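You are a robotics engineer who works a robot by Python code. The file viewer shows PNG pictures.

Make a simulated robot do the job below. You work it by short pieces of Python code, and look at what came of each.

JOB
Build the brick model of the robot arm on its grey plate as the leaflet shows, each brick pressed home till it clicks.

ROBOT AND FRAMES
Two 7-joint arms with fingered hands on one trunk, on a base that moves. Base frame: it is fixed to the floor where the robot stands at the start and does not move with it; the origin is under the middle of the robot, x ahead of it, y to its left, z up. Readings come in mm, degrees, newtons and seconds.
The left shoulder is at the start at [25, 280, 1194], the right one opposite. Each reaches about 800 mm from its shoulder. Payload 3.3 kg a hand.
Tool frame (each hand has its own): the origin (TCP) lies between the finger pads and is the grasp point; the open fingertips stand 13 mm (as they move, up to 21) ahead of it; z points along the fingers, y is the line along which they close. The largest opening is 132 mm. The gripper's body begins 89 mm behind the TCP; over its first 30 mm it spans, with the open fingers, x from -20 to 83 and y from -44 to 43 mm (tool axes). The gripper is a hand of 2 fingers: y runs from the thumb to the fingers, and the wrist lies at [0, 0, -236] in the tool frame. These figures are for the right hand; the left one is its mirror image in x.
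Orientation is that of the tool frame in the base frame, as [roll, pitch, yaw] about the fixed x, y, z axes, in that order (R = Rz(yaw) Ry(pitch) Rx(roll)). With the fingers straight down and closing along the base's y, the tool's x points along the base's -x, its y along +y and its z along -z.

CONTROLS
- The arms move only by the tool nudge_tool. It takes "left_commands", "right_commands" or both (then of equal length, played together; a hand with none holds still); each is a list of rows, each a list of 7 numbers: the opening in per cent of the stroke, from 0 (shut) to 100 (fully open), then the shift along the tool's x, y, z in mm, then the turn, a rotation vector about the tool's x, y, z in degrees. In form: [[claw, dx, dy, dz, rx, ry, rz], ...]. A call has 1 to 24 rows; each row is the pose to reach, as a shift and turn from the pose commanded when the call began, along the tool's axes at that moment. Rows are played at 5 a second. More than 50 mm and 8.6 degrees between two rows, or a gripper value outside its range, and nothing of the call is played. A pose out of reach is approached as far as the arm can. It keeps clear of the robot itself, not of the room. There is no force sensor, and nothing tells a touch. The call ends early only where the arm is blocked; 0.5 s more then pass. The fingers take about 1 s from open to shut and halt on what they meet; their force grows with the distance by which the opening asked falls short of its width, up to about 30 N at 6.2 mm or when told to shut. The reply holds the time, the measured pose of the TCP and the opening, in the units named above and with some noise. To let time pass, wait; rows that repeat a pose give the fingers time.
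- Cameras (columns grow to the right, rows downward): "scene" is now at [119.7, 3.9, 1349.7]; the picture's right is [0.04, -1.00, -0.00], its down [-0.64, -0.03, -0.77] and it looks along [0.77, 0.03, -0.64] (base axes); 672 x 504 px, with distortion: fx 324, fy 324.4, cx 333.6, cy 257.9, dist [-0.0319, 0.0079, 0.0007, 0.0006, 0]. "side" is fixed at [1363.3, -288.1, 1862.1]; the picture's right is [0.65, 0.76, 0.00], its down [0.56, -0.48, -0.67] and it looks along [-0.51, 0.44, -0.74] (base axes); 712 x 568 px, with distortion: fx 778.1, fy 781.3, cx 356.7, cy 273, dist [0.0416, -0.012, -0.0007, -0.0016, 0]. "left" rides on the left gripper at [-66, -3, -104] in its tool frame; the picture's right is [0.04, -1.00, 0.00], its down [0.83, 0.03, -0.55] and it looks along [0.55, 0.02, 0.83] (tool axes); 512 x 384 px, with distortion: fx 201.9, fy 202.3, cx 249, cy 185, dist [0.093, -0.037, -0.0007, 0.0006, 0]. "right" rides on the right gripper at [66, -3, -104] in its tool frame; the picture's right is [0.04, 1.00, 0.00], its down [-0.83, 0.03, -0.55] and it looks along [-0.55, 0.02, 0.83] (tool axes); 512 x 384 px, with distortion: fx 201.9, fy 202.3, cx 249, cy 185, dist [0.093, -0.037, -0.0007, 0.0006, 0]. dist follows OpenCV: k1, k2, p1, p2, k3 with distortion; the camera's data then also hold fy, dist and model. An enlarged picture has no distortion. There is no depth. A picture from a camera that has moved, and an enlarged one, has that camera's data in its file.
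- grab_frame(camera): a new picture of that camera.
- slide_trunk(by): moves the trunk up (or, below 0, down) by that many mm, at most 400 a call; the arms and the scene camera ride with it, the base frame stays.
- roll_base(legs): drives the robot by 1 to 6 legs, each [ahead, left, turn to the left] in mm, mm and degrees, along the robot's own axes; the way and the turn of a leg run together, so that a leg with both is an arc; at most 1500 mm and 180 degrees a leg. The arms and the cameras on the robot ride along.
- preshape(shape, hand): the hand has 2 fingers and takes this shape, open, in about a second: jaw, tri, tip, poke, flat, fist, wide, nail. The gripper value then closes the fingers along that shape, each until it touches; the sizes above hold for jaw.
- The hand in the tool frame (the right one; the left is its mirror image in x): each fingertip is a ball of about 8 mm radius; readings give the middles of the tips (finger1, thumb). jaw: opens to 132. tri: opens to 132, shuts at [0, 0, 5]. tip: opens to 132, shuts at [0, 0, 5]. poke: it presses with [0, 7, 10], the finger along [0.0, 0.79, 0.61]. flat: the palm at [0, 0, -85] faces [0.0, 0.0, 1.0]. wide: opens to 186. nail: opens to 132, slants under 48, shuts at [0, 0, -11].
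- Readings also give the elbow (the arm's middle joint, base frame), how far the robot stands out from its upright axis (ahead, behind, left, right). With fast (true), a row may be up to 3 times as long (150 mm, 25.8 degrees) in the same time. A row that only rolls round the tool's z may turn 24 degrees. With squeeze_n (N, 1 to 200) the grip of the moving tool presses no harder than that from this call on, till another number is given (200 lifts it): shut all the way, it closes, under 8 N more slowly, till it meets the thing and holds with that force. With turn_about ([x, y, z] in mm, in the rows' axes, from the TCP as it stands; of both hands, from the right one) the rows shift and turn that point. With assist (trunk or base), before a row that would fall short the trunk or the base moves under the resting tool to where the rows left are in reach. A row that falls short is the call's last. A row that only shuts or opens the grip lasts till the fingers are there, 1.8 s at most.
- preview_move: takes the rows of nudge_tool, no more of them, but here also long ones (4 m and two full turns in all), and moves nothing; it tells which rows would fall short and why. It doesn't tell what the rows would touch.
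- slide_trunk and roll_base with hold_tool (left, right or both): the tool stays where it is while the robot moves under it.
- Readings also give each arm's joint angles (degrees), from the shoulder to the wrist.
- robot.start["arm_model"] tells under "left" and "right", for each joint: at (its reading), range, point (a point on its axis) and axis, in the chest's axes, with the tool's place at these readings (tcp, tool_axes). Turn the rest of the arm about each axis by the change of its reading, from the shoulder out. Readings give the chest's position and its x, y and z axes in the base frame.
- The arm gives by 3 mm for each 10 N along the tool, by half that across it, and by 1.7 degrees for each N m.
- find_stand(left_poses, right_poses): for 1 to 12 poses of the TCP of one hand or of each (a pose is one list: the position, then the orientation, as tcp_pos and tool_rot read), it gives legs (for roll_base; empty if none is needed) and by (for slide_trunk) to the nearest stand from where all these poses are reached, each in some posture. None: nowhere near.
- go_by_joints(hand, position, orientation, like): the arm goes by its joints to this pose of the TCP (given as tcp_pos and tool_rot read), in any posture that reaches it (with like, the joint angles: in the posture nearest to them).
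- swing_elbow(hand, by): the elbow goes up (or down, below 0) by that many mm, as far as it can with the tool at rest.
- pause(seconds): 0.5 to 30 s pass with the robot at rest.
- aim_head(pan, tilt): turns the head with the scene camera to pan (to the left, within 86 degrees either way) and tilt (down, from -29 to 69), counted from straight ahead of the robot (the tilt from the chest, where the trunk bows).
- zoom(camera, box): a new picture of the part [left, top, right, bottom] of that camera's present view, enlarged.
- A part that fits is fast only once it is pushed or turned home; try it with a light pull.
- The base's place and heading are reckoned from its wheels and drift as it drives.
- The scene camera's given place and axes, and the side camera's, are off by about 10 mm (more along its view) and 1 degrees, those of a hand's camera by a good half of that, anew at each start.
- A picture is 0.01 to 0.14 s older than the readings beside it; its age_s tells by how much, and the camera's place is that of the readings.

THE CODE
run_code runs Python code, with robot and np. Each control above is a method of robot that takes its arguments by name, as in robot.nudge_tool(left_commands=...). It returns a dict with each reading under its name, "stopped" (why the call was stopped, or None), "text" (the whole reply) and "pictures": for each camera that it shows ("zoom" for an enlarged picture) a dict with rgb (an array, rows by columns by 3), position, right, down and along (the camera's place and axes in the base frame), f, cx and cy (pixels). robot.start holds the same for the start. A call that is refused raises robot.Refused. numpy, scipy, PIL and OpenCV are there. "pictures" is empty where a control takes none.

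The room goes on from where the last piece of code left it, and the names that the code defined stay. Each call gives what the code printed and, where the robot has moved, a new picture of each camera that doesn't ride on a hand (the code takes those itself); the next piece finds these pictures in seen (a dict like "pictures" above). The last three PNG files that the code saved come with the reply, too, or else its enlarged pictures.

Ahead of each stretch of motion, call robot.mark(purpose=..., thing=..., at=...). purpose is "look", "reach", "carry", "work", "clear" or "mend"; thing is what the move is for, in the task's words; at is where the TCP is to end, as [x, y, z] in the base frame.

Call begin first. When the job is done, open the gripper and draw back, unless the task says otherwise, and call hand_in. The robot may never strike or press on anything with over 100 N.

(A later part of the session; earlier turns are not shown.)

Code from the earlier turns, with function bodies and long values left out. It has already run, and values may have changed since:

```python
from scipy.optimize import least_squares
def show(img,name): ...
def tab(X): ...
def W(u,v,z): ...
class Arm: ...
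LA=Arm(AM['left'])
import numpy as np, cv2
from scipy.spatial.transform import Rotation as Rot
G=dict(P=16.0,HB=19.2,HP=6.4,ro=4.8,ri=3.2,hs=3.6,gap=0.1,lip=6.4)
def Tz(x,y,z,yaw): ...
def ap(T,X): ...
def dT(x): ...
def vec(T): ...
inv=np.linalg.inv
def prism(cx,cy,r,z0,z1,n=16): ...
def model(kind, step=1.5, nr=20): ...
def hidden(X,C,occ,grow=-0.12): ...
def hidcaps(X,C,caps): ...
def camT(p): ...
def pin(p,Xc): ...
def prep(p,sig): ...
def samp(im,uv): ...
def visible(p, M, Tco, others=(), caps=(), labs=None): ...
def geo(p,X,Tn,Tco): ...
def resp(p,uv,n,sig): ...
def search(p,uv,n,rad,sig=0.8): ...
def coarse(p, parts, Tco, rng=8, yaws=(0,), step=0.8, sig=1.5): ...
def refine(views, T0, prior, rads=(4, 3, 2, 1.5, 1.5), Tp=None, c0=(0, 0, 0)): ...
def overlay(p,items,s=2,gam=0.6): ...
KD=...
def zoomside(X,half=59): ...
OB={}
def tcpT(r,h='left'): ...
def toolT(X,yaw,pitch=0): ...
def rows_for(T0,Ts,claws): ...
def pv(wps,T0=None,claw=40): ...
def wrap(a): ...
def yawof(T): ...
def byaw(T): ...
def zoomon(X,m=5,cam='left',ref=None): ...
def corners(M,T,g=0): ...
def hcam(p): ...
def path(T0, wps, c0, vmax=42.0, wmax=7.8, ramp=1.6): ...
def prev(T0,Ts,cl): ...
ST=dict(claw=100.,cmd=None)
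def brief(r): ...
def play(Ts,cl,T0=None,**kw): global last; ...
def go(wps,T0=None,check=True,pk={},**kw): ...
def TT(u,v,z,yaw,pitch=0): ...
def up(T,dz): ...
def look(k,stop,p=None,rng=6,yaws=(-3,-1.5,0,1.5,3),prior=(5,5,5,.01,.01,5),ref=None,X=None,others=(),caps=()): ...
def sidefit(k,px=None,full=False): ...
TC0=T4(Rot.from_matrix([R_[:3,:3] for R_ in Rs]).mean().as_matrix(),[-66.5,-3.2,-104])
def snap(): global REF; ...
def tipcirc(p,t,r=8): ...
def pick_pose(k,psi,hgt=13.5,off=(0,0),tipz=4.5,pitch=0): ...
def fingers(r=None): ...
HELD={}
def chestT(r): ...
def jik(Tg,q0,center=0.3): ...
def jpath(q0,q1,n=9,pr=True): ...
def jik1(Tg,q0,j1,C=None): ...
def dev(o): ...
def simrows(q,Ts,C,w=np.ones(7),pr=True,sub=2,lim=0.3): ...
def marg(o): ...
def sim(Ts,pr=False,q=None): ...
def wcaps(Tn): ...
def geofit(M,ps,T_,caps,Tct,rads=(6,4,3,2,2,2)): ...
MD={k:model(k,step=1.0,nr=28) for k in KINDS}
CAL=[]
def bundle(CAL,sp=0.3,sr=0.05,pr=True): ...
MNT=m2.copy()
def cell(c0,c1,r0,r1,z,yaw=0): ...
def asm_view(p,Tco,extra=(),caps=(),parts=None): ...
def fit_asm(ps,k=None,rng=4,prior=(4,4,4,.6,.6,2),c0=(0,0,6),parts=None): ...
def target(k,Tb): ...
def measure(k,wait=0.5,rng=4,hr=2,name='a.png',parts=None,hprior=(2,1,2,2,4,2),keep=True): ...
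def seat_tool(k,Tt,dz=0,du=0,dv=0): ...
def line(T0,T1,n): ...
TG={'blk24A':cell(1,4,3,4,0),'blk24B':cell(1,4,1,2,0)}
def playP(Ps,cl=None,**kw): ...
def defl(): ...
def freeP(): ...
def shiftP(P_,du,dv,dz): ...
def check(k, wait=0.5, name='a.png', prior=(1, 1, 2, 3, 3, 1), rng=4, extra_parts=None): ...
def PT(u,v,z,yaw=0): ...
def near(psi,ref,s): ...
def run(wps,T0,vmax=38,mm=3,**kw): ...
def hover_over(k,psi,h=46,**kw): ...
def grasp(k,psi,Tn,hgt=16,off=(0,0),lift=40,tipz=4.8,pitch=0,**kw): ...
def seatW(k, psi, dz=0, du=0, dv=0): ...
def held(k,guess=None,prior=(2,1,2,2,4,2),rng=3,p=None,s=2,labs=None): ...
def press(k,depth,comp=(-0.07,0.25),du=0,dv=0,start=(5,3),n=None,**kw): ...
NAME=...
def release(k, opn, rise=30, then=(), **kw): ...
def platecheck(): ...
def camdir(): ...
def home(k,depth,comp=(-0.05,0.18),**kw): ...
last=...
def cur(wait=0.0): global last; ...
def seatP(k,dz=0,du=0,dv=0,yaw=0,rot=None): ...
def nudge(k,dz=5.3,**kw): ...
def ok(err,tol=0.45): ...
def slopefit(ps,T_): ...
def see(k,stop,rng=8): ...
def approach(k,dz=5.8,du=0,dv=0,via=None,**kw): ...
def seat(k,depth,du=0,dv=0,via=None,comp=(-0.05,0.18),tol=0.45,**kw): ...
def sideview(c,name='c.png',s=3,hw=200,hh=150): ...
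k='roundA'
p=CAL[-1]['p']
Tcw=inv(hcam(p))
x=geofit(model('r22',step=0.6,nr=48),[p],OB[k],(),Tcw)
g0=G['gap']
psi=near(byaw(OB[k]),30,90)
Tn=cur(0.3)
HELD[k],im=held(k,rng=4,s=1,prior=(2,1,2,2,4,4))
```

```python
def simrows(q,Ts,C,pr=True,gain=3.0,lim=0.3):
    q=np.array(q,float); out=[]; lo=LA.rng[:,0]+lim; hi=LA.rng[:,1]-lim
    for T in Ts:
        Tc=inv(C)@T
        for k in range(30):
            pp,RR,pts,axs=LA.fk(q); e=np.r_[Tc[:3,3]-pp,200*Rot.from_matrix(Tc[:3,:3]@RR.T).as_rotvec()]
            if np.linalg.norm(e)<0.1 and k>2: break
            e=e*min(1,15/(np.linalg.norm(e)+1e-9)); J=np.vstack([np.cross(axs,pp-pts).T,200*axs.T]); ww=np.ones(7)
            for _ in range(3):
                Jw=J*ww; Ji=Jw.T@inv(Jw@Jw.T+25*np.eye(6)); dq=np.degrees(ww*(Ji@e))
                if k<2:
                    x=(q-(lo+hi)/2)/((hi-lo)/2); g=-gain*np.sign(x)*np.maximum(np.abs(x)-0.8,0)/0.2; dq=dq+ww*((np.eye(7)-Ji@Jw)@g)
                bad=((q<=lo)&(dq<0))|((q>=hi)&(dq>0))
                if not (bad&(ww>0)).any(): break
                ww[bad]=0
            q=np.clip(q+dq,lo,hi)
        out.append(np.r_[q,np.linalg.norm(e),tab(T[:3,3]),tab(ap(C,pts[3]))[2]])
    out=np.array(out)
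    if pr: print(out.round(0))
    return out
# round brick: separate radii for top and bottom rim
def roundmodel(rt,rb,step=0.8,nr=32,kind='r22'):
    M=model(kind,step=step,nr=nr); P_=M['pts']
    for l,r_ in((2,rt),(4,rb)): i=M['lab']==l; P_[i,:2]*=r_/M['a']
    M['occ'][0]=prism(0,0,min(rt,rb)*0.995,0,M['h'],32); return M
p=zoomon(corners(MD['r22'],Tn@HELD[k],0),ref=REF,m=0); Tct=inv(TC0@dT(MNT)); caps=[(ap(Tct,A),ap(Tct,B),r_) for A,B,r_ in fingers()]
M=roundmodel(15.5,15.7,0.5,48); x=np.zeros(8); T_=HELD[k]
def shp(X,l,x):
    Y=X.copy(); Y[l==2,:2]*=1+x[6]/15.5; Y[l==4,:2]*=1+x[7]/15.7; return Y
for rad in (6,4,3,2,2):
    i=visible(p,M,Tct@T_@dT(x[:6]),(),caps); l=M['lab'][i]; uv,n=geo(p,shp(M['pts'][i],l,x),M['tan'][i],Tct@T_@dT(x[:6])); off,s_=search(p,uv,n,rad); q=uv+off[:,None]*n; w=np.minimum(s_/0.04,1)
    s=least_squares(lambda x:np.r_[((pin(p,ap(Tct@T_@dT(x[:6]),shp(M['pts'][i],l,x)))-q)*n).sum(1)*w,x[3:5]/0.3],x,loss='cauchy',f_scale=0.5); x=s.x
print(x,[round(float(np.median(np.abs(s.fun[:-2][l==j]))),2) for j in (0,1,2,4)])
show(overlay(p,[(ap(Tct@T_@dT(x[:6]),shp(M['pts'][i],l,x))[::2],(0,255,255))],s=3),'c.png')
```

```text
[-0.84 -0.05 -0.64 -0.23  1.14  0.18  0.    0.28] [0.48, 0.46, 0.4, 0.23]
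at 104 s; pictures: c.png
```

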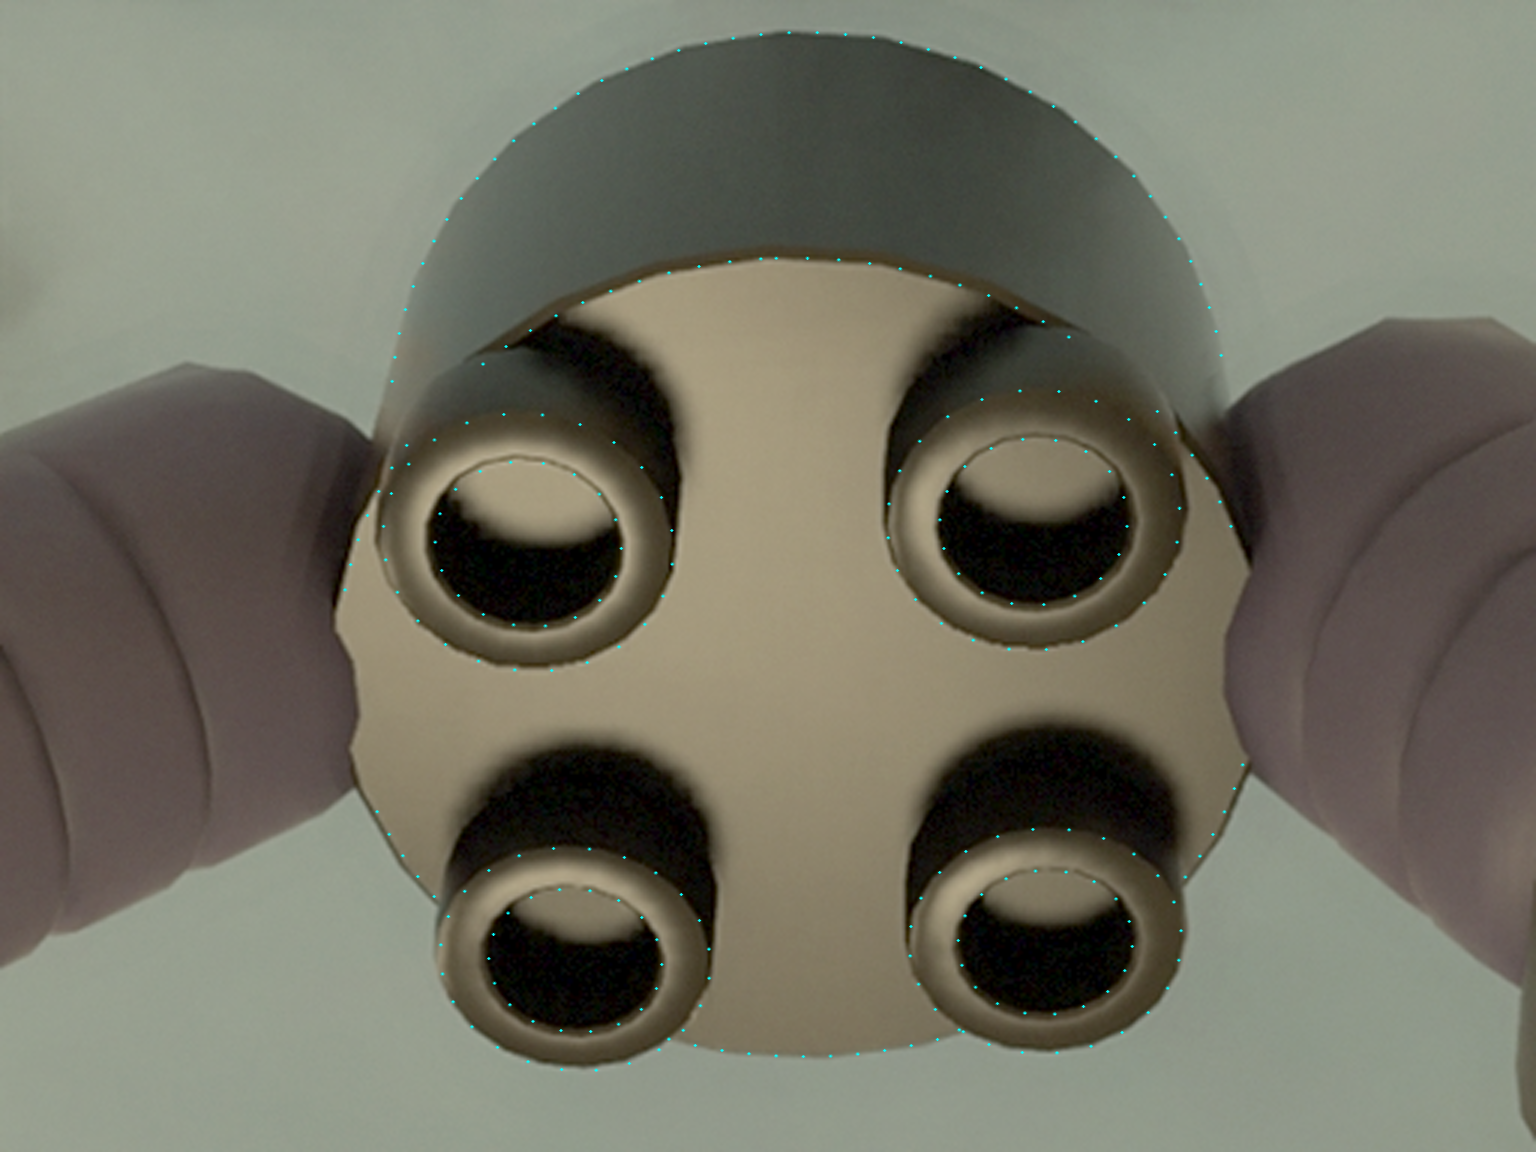

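```python
MD['r22']=roundmodel(15.45,15.85); MD['r11']=roundmodel(7.45,7.8,0.6,32,'r11')
HELD[k],im=held(k,rng=2,s=1,prior=(2,1,2,2,4,4))
r=run([(TT(70,85,948,35),0),(seatW(k,40,34,14,8),0),(seatW(k,40,11),0)],Tn)
Tn,Tt,err=measure(k,rng=6)
```

```text
held roundA shift [-0.2  -0.01 -0.15 -0.18  0.9   0.11] sd [0.08 0.03 0.15 0.14 0.14 0.16] med 0.34 inl 0.66 top in tool [ 0.21  1.19 -1.69]
plan 9 rows, margins [86. 41. 38. 18.  5. 96. 86.] res 0.0 elbow 1285.0 end [  82.   30. -109.  125.  -76.  -19.  -26.] None
9 rows; t107.3 tab [-43.9   4.7 923.9] yaw 39.0 w 27.8 tips [[0.2, 21.9, 5.3], [-0.4, -19.3, 4.4]] q [  86   28 -116  125  -70  -18  -25] elb [-100.  172. 1305.]  err [ 0.43 -0.43  0.08 -0.63  0.01 -0.02]
held roundA shift [-0.28 -0.   -0.19 -0.29  0.   -0.42] sd [0.08 0.02 0.13 0.17 0.15 0.14] med 0.31 inl 0.71 top in tool [ 0.5   1.19 -1.51]
asm shift [ 0.9   0.26  1.51 -0.1   0.15  0.08] sd [0.03 0.03 0.06 0.06 0.04 0.03] med 0.30 inl 0.73 n 2084
>> roundA off seat (u,v,z,ru,rv,rz): [-1.01 -2.1  10.19 -0.01  0.   -0.38]
at 108 s; pictures: scene, side, a.png
```

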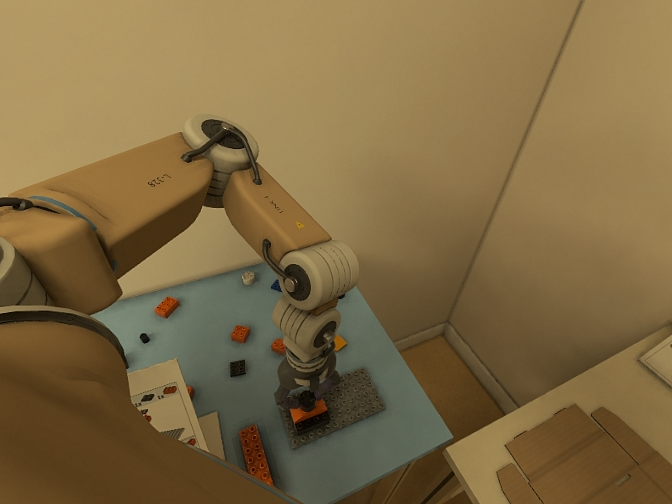

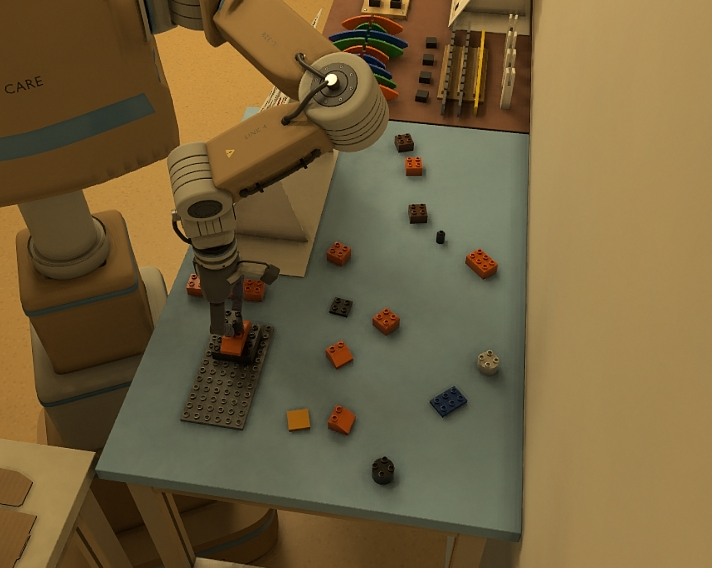

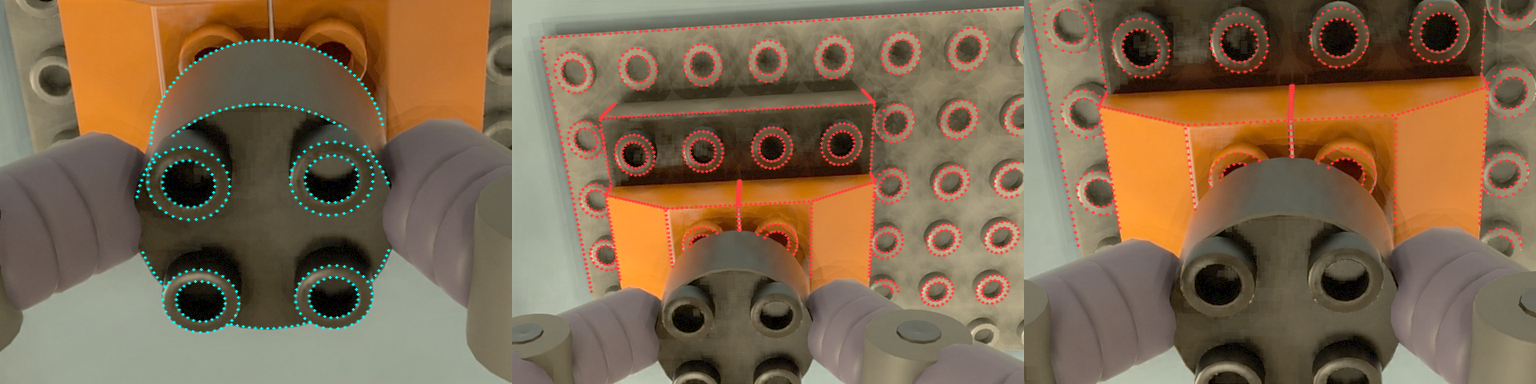

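```python
err=seat(k,8.5)
sideview(TG[k][:3,3])
```

```text
2 rows; t108.6 tab [-43.67   6.21 919.7 ] yaw 39.5 w 27.7 tips [[0.2, 21.9, 5.3], [-0.4, -19.3, 4.4]] q [  86   29 -116  124  -69  -19  -26] elb [-101.  176. 1302.]  err [-0.67  0.29  0.8   0.32  0.21 -0.02]
held roundA shift [ 0.02 -0.12  0.08  0.08  0.06  0.03] sd [0.08 0.02 0.13 0.16 0.15 0.14] med 0.33 inl 0.71 top in tool [ 0.47  1.07 -1.58]
asm shift [ 0.21  0.49 -1.15 -0.03 -0.01 -0.18] sd [0.03 0.04 0.06 0.07 0.05 0.03] med 0.30 inl 0.73 n 1942
>> roundA off seat (u,v,z,ru,rv,rz): [ 0.69 -0.19  6.71 -0.25 -0.37  0.15]
   tool minus command (u,v,z): [0.46 0.07 0.84] rot [-0.18 -0.45  0.12] plate [  3.5    4.86 850.95] -50.30
1 rows; t109.5 tab [-43.7    5.71 918.4 ] yaw 39.5 w 27.7 tips [[0.2, 21.9, 5.3], [-0.4, -19.3, 4.4]] q [  85   29 -116  124  -69  -19  -27] elb [-104.  174. 1304.]  err [ 0.37  0.29  0.37 -0.15  0.   -0.08]
held roundA shift [-0.   -0.01 -0.   -0.04  0.   -0.01] sd [0.07 0.02 0.13 0.16 0.14 0.14] med 0.32 inl 0.74 top in tool [ 0.48  1.06 -1.58]
asm shift [ 0.35  0.95 -1.1   0.11  0.03  0.04] sd [0.03 0.04 0.06 0.07 0.04 0.03] med 0.31 inl 0.73 n 1905
>> roundA off seat (u,v,z,ru,rv,rz): [ 0.29  0.15  5.37 -0.33 -0.41  0.13]
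   tool minus command (u,v,z): [0.27 0.38 0.07] rot [-0.07 -0.   -0.01] plate [  3.84   5.92 849.82] -50.26
1 rows; t110.6 tab [-43.54   5.44 917.5 ] yaw 39.5 w 27.7 tips [[0.2, 21.9, 5.3], [-0.4, -19.3, 4.4]] q [  85   29 -116  124  -69  -19  -26] elb [-104.  174. 1304.]  err [ 1.57  0.47  0.16 -0.02  0.04 -0.05]
held roundA shift [ 0.01 -0.    0.02  0.04  0.05 -0.03] sd [0.07 0.02 0.13 0.17 0.15 0.14] med 0.30 inl 0.72 top in tool [ 0.46  1.06 -1.6 ]
asm shift [-0.76  0.89  1.13  0.05  0.1   0.05] sd [0.03 0.04 0.06 0.07 0.04 0.03] med 0.30 inl 0.72 n 1931
>> roundA off seat (u,v,z,ru,rv,rz): [-0.58 -0.55  5.06 -0.34 -0.36  0.09]
   tool minus command (u,v,z): [-0.56 -0.35 -0.26] rot [ 0.04  0.01 -0.01] plate [  3.02   6.91 850.87] -50.20
NOT PRESSED
at 111 s; pictures: scene, side, b.png, c.png
```

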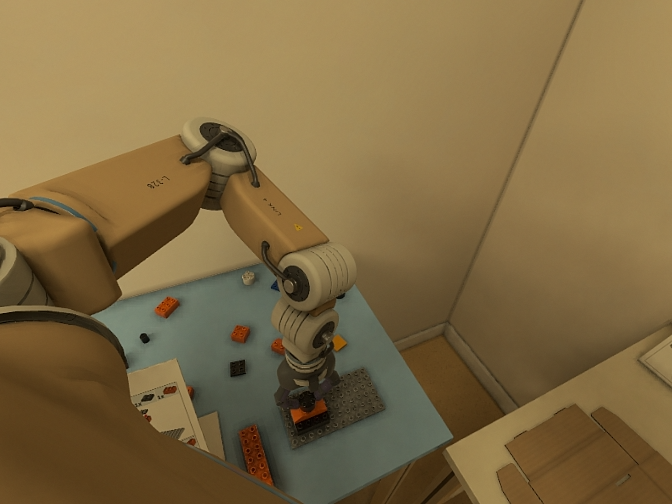

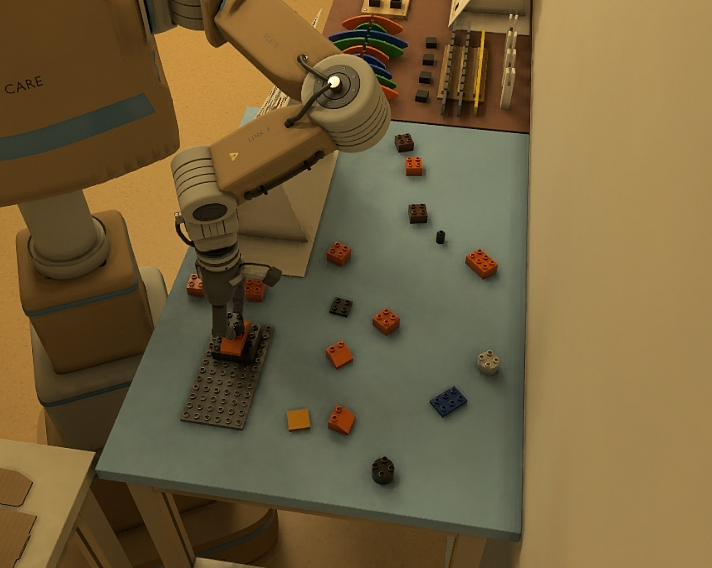

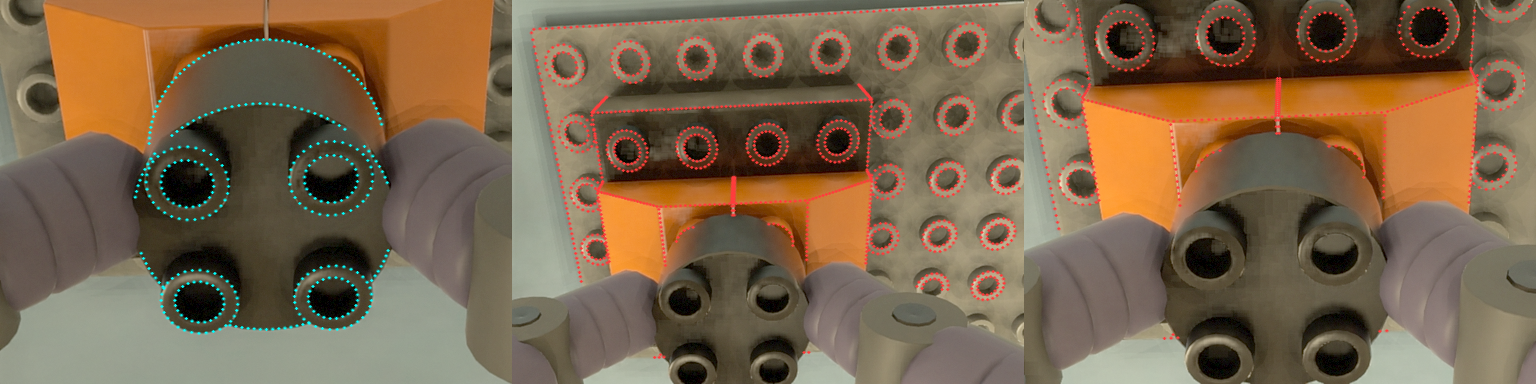

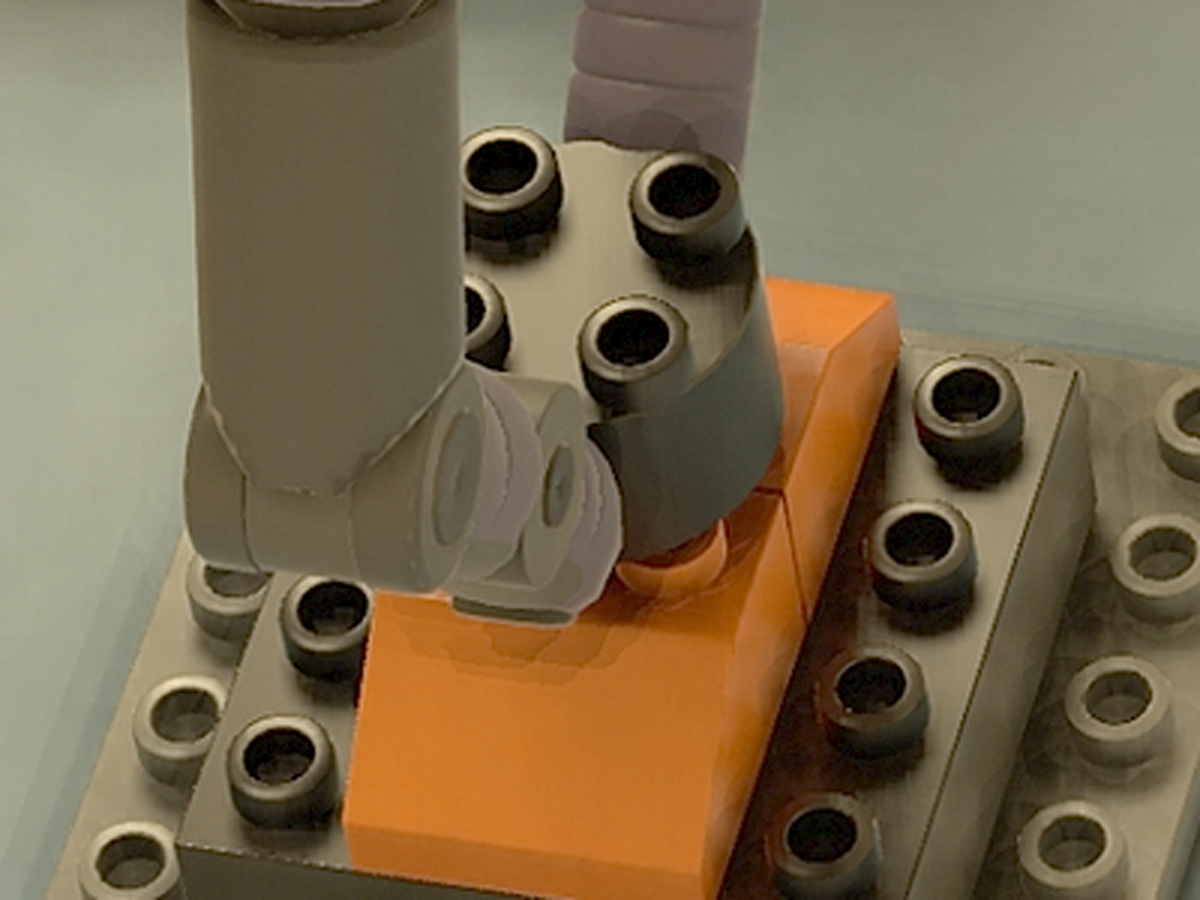

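```python
def seat(k,depth,du=0,dv=0,via=None,comp=(-0.05,0.18),tol=1.0,**kw):
    err=approach(k,du=du,dv=dv,via=via,name='b.png',**kw)
    if not ok(err,tol): err=nudge(k,name='b.png',**kw)
    if ok(err,tol): return home(k,depth,comp,wait=0,**kw)
    print('NOT PRESSED'); return err
err=home(k,8.5,wait=0)
sideview(TG[k][:3,3])
```

```text
6 rows; t112.7 tab [-43.44   5.09 911.5 ] yaw 39.4 w 28.5 tips [[0.7, 22.8, 4.2], [0.2, -18.5, 2.4]] q [  84   29 -117  122  -68  -20  -28] elb [-105.  174. 1297.]  err [ 4.01 -0.67 -6.57  0.09  0.02  0.09]
held roundA shift [-0.16  0.1   1.46  0.27  0.5   0.  ] sd [0.08 0.02 0.14 0.18 0.16 0.14] med 0.37 inl 0.70 top in tool [ 0.6   1.18 -3.06]
asm shift [ 1.86 -0.64 -0.38 -0.06 -0.06  0.06] sd [0.03 0.03 0.06 0.06 0.05 0.03] med 0.32 inl 0.71 n 1920
>> roundA off seat (u,v,z,ru,rv,rz): [ 0.02 -0.6  -0.62 -0.86 -0.2  -0.02]
   tool minus command (u,v,z): [ 0.54 -1.37  6.42] rot [-0.01 -0.12 -0.1 ] plate [  4.92   6.24 850.54] -50.15
at 113 s; pictures: scene, side, a.png, c.png
```

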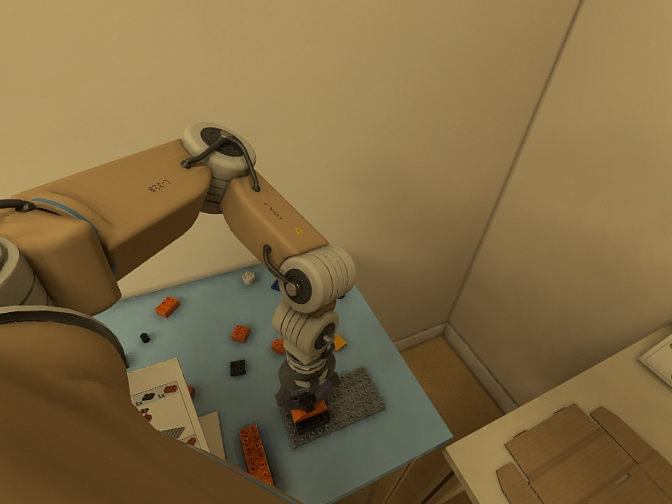

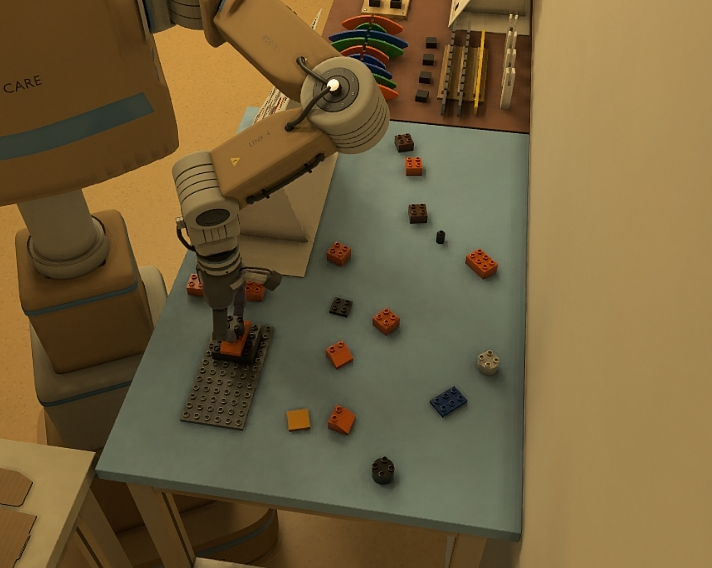

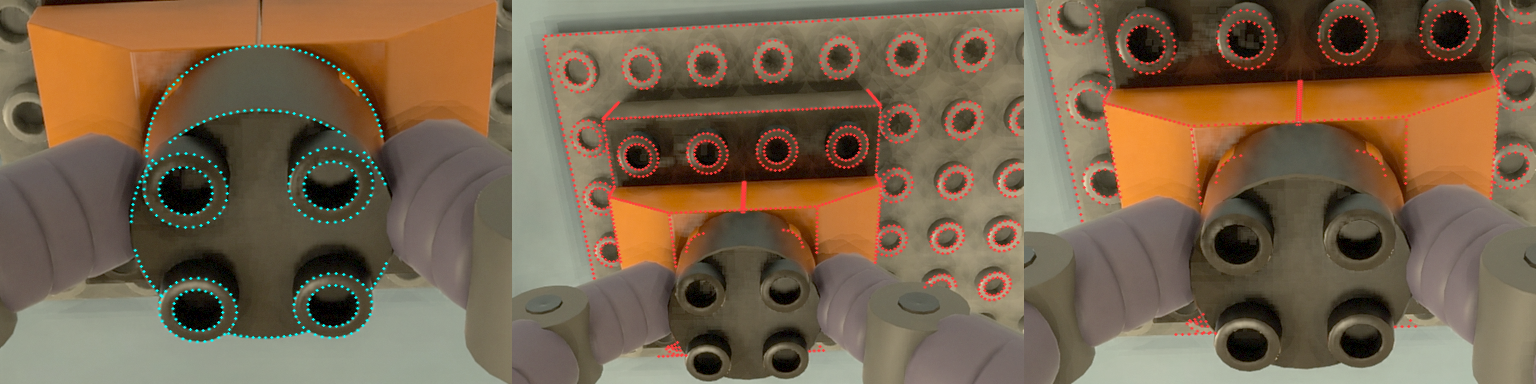

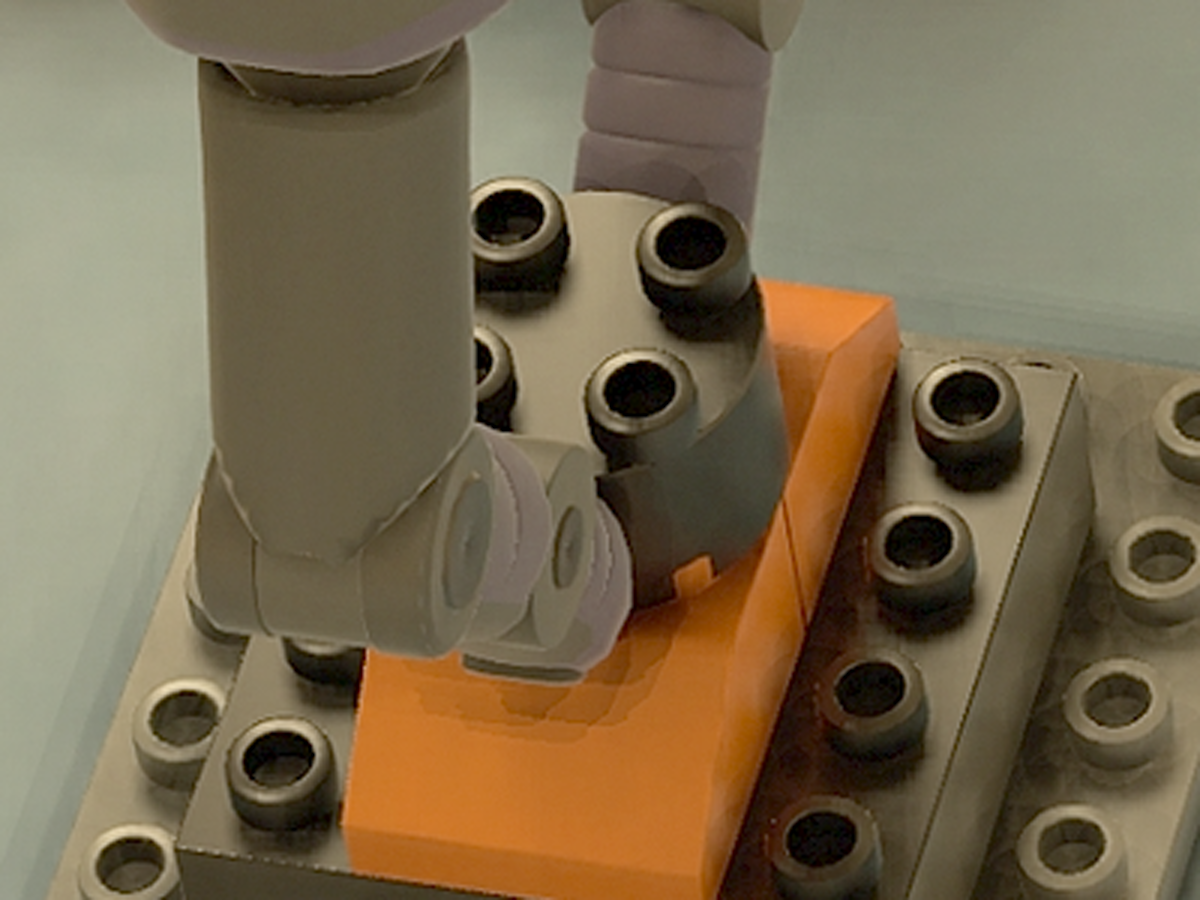

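```python
BIAS={'r22':0.45,'slope':0.35}
def camdir():
    P_=inv(OB['base'])@camT(REF)@inv(TC0); d=-P_[:2,0]; return d/np.linalg.norm(d)*BIAS.get(KD[k],0.25)/0.2
release(k,34,rise=24,then=[(TT(-52,45,944,48),38)])
k='or22A'; psi=near(byaw(OB[k]),140,90); print(psi,tab(OB[k][:3,3]))
robot.mark(purpose="reach",thing=NAME['b22'],at=[float(x) for x in pick_pose(k,psi)[:3,3]])
r=run([(TT(-140,200,944,78),38),(TT(-330,265,944,112),38),(hover_over(k,psi,hgt=14),38)],ST['cmd'])
Tn=see(k,14)
```

```text
release plan [ 79.  52.  30.  17.  14.  95. 142.] None
7 rows; t115.1 tab [-54.27  45.03 944.8 ] yaw 47.8 w 50.8 tips [[0.6, 33.5, 5.7], [-0.6, -33.2, 4.2]] q [  90   39 -115  128  -70  -16  -25] elb [-147.  203. 1323.]  err [-0.33  2.25 -0.8   0.   -0.2   0.2 ]
141.49462356763763 [-517.76  234.37  850.  ]
plan 17 rows, margins [ 74.  13.  27.  17.  13. 100. 111.] res 0.1 elbow 1315.0 end [  92.  134. -120.   90.  -62.   -1.  -61.] None
17 rows; t118.9 tab [-520.41  235.35  916.4 ] yaw -218.7 w 50.9 tips [[0.6, 33.5, 5.7], [-0.6, -33.2, 4.2]] q [  88  133 -119   92  -59    0  -59] elb [-550.   61. 1325.]  err [-2.42 -1.47 -1.9   0.2  -0.1   0.19]
pose err [ 0.11 -1.92 -3.36  0.32 -0.11  0.11]
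or22A at [-517.06  235.43  850.6 ] yaw 51.34 moved [1.26 0.17 0.6 ] med 0.26 inl 0.73
at 119 s; pictures: scene, side, c.png
```

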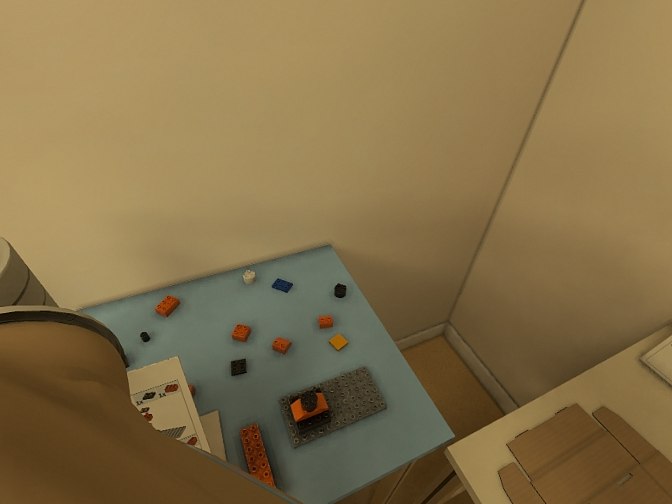

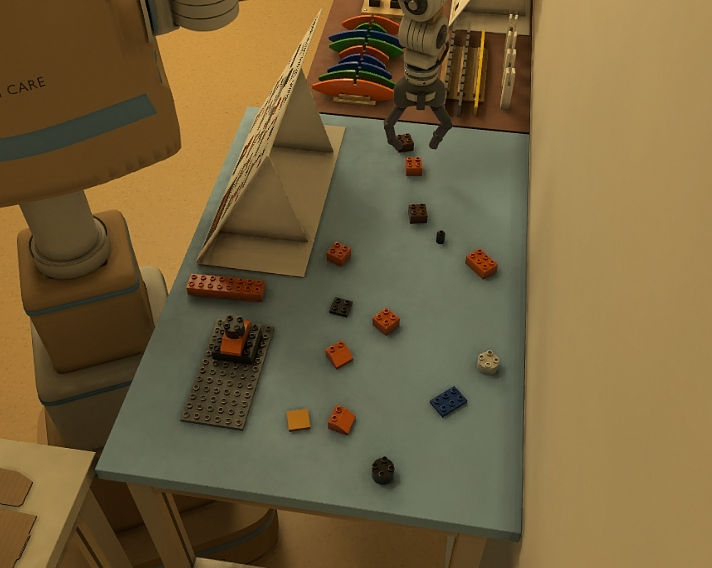

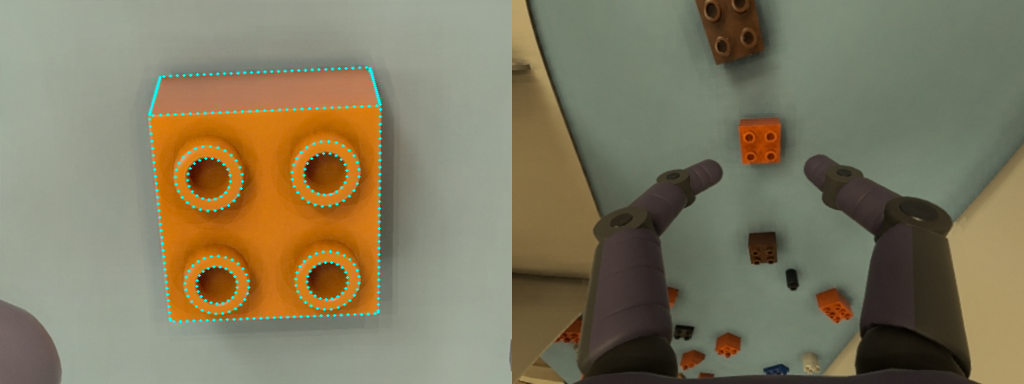

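```python
def fetch(k,psi,Tn,hgt=14.5,off=(0,0),lift=40,tipz=4.5,wmin=20,prior=(2,1,2,2,4,3),**kw):
    grasp(k,psi,Tn,hgt=hgt,off=off,tipz=tipz,lift=lift,**kw)
    Tn=cur(0); HELD[k],im=held(k,rng=4,s=1,prior=prior); show(im,'b.png')
    assert ST['inl']>0.5 and last['left_grip_width']>wmin
    return Tn
def flatbase(): OB['base']=Tz(*W(*tab(OB['base'][:3,3])[:2],850.7),byaw(OB['base']))
def carry(k,psi,via,Tn,over=(30,-5,22),dz=11,du=0,dv=0,**kw):
    robot.mark(purpose="carry",thing=NAME.get(k,NAME[KD[k]]),at=[float(x) for x in seatW(k,psi)[:3,3]])
    run([(t,0) for t in via]+[(seatW(k,psi,*over),0),(seatW(k,psi,dz,du,dv),0)],Tn)
    return measure(k,rng=6,**kw)
OB['base']=Tz(*W(3.5,5.5,850.7),-50.2)
Tn=fetch(k,near(byaw(OB[k]),140,90),Tn)
Tn,Tt,err=carry(k,130,[TT(-350,262,942,138),TT(-150,200,947,133)],Tn)
```

```text
grasp plan [ 73.  14.  16.  52.  24. 113. 110.] None
10 rows; t123.1 tab [-517.9   233.99  908.8 ] yaw -218.7 w 29.5 tips [[-0.1, 21.4, 3.7], [-0.2, -18.8, 2.9]] q [  90  133 -122   91  -58   -1  -59] elb [-546.   65. 1322.]  err [-1.09  1.27  0.8   0.1  -0.1   0.04]
held or22A shift [-1.34  0.31  1.06 -0.69 -0.58 -0.03] sd [0.02 0.05 0.1  0.11 0.17 0.11] med 0.23 inl 0.85 top in tool [-0.31  1.34 -1.26]
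plan 18 rows, margins [ 76.  16.  26.  15.  12. 101. 107.] res 0.1 elbow 1318.0 end [  89.   31. -114.  127.  -70.  -14.   65.] None
18 rows; t127.2 tab [-44.69   4.71 946.2 ] yaw -230.0 w 29.5 tips [[-0.1, 21.4, 3.7], [-0.2, -18.8, 2.9]] q [  91   31 -115  129  -70  -14   67] elb [-109.  181. 1326.]  err [-0.5   2.78 -2.54 -0.02  0.09 -0.17]
held or22A shift [ 0.07  0.01  0.54  0.06 -0.13 -0.  ] sd [0.02 0.06 0.11 0.13 0.21 0.13] med 0.34 inl 0.75 top in tool [-0.33  1.27 -1.8 ]
asm shift [ 0.01  0.33  0.54 -0.26  0.07  0.07] sd [0.04 0.04 0.08 0.05 0.05 0.03] med 0.32 inl 0.75 n 2044
>> or22A off seat (u,v,z,ru,rv,rz): [ 0.57 -3.03 13.96  0.34 -0.22  0.12]
at 128 s; pictures: scene, side, b.png, a.png
```

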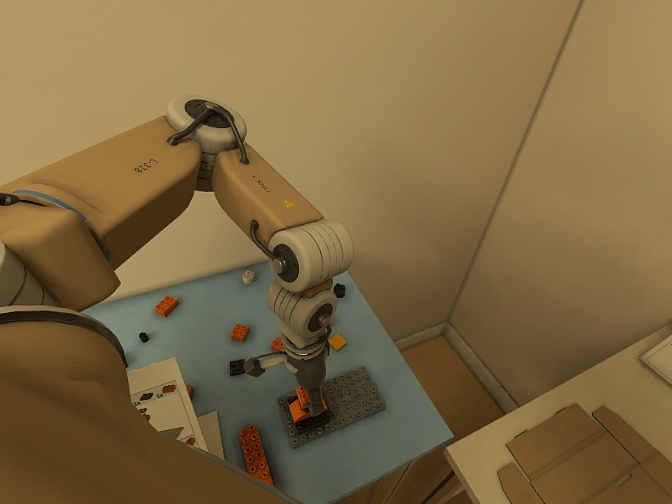

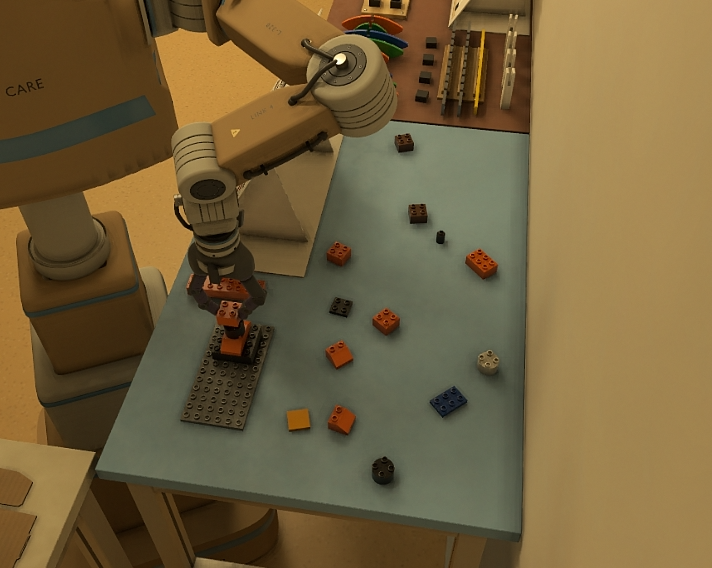

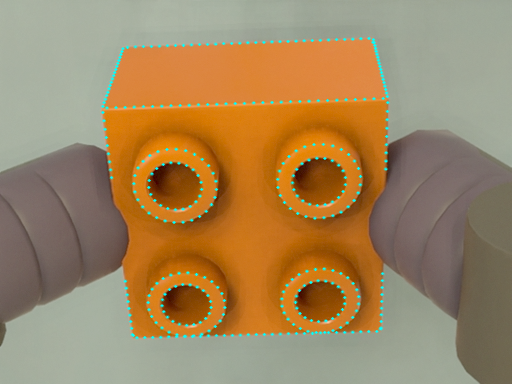

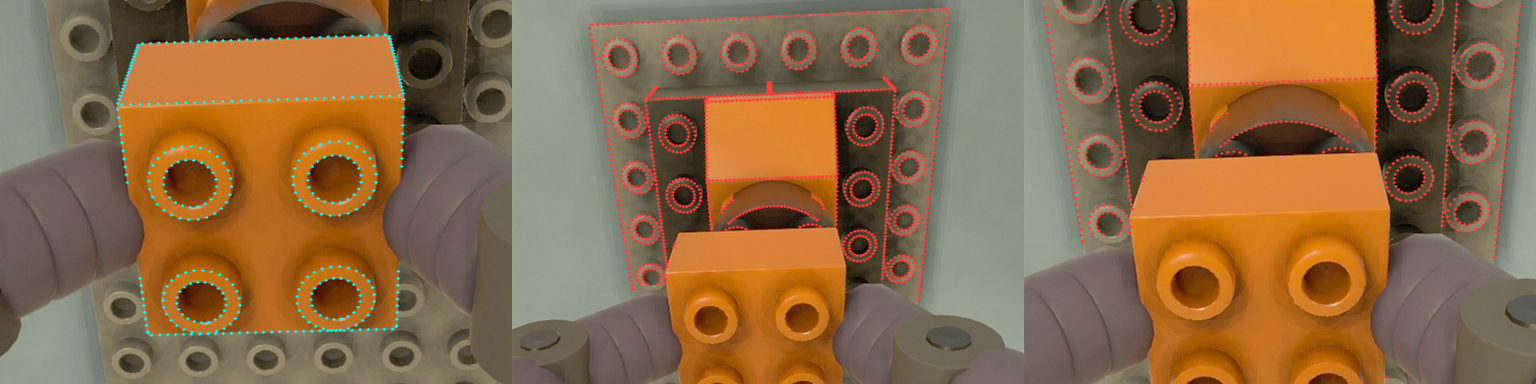

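```python
err=seat(k,8.5)
sideview(TG[k][:3,3])
```

```text
2 rows; t128.3 tab [-45.16   8.93 938.3 ] yaw -229.9 w 29.6 tips [[-0.1, 21.4, 3.7], [-0.2, -18.8, 2.9]] q [  89   31 -115  128  -69  -15   65] elb [-113.  182. 1319.]  err [-1.21 -1.21  0.12 -0.26 -0.23 -0.09]
held or22A shift [ 0.12 -0.03 -0.08  0.03 -0.06  0.09] sd [0.02 0.06 0.12 0.13 0.19 0.13] med 0.33 inl 0.81 top in tool [-0.3   1.15 -1.72]
asm shift [ 0.28 -1.17  0.05 -0.17 -0.    0.01] sd [0.05 0.05 0.08 0.05 0.06 0.03] med 0.33 inl 0.72 n 1918
>> or22A off seat (u,v,z,ru,rv,rz): [-0.08  0.64  5.76  0.4  -0.19  0.21]
   tool minus command (u,v,z): [-0.34  0.5   0.04] rot [0. 0. 0.] plate [  3.7    4.25 851.24] -50.12
6 rows; t130.4 tab [-44.85   8.67 930.1 ] yaw -230.6 w 29.9 tips [[-0.1, 21.4, 3.7], [-0.2, -18.8, 2.9]] q [  88   31 -116  126  -68  -16   63] elb [-111.  180. 1310.]  err [-0.85 -0.91 -5.86  0.11 -0.13  0.42]
held or22A shift [-0.06  0.23  1.84 -0.47  0.19  0.14] sd [0.02 0.06 0.11 0.12 0.19 0.12] med 0.24 inl 0.77 top in tool [-0.55  1.24 -3.56]
asm shift [-1.    2.23 -0.72  0.18 -0.2  -0.29] sd [0.05 0.05 0.07 0.05 0.05 0.02] med 0.31 inl 0.76 n 1927
>> or22A off seat (u,v,z,ru,rv,rz): [ 0.41 -0.03 -0.22  0.24 -0.52  0.03]
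   tool minus command (u,v,z): [ 0.64 -1.2   6.44] rot [ 0.04  0.14 -0.1 ] plate [  2.96   6.44 850.67] -50.41
at 130 s; pictures: scene, side, b.png, a.png, c.png
```

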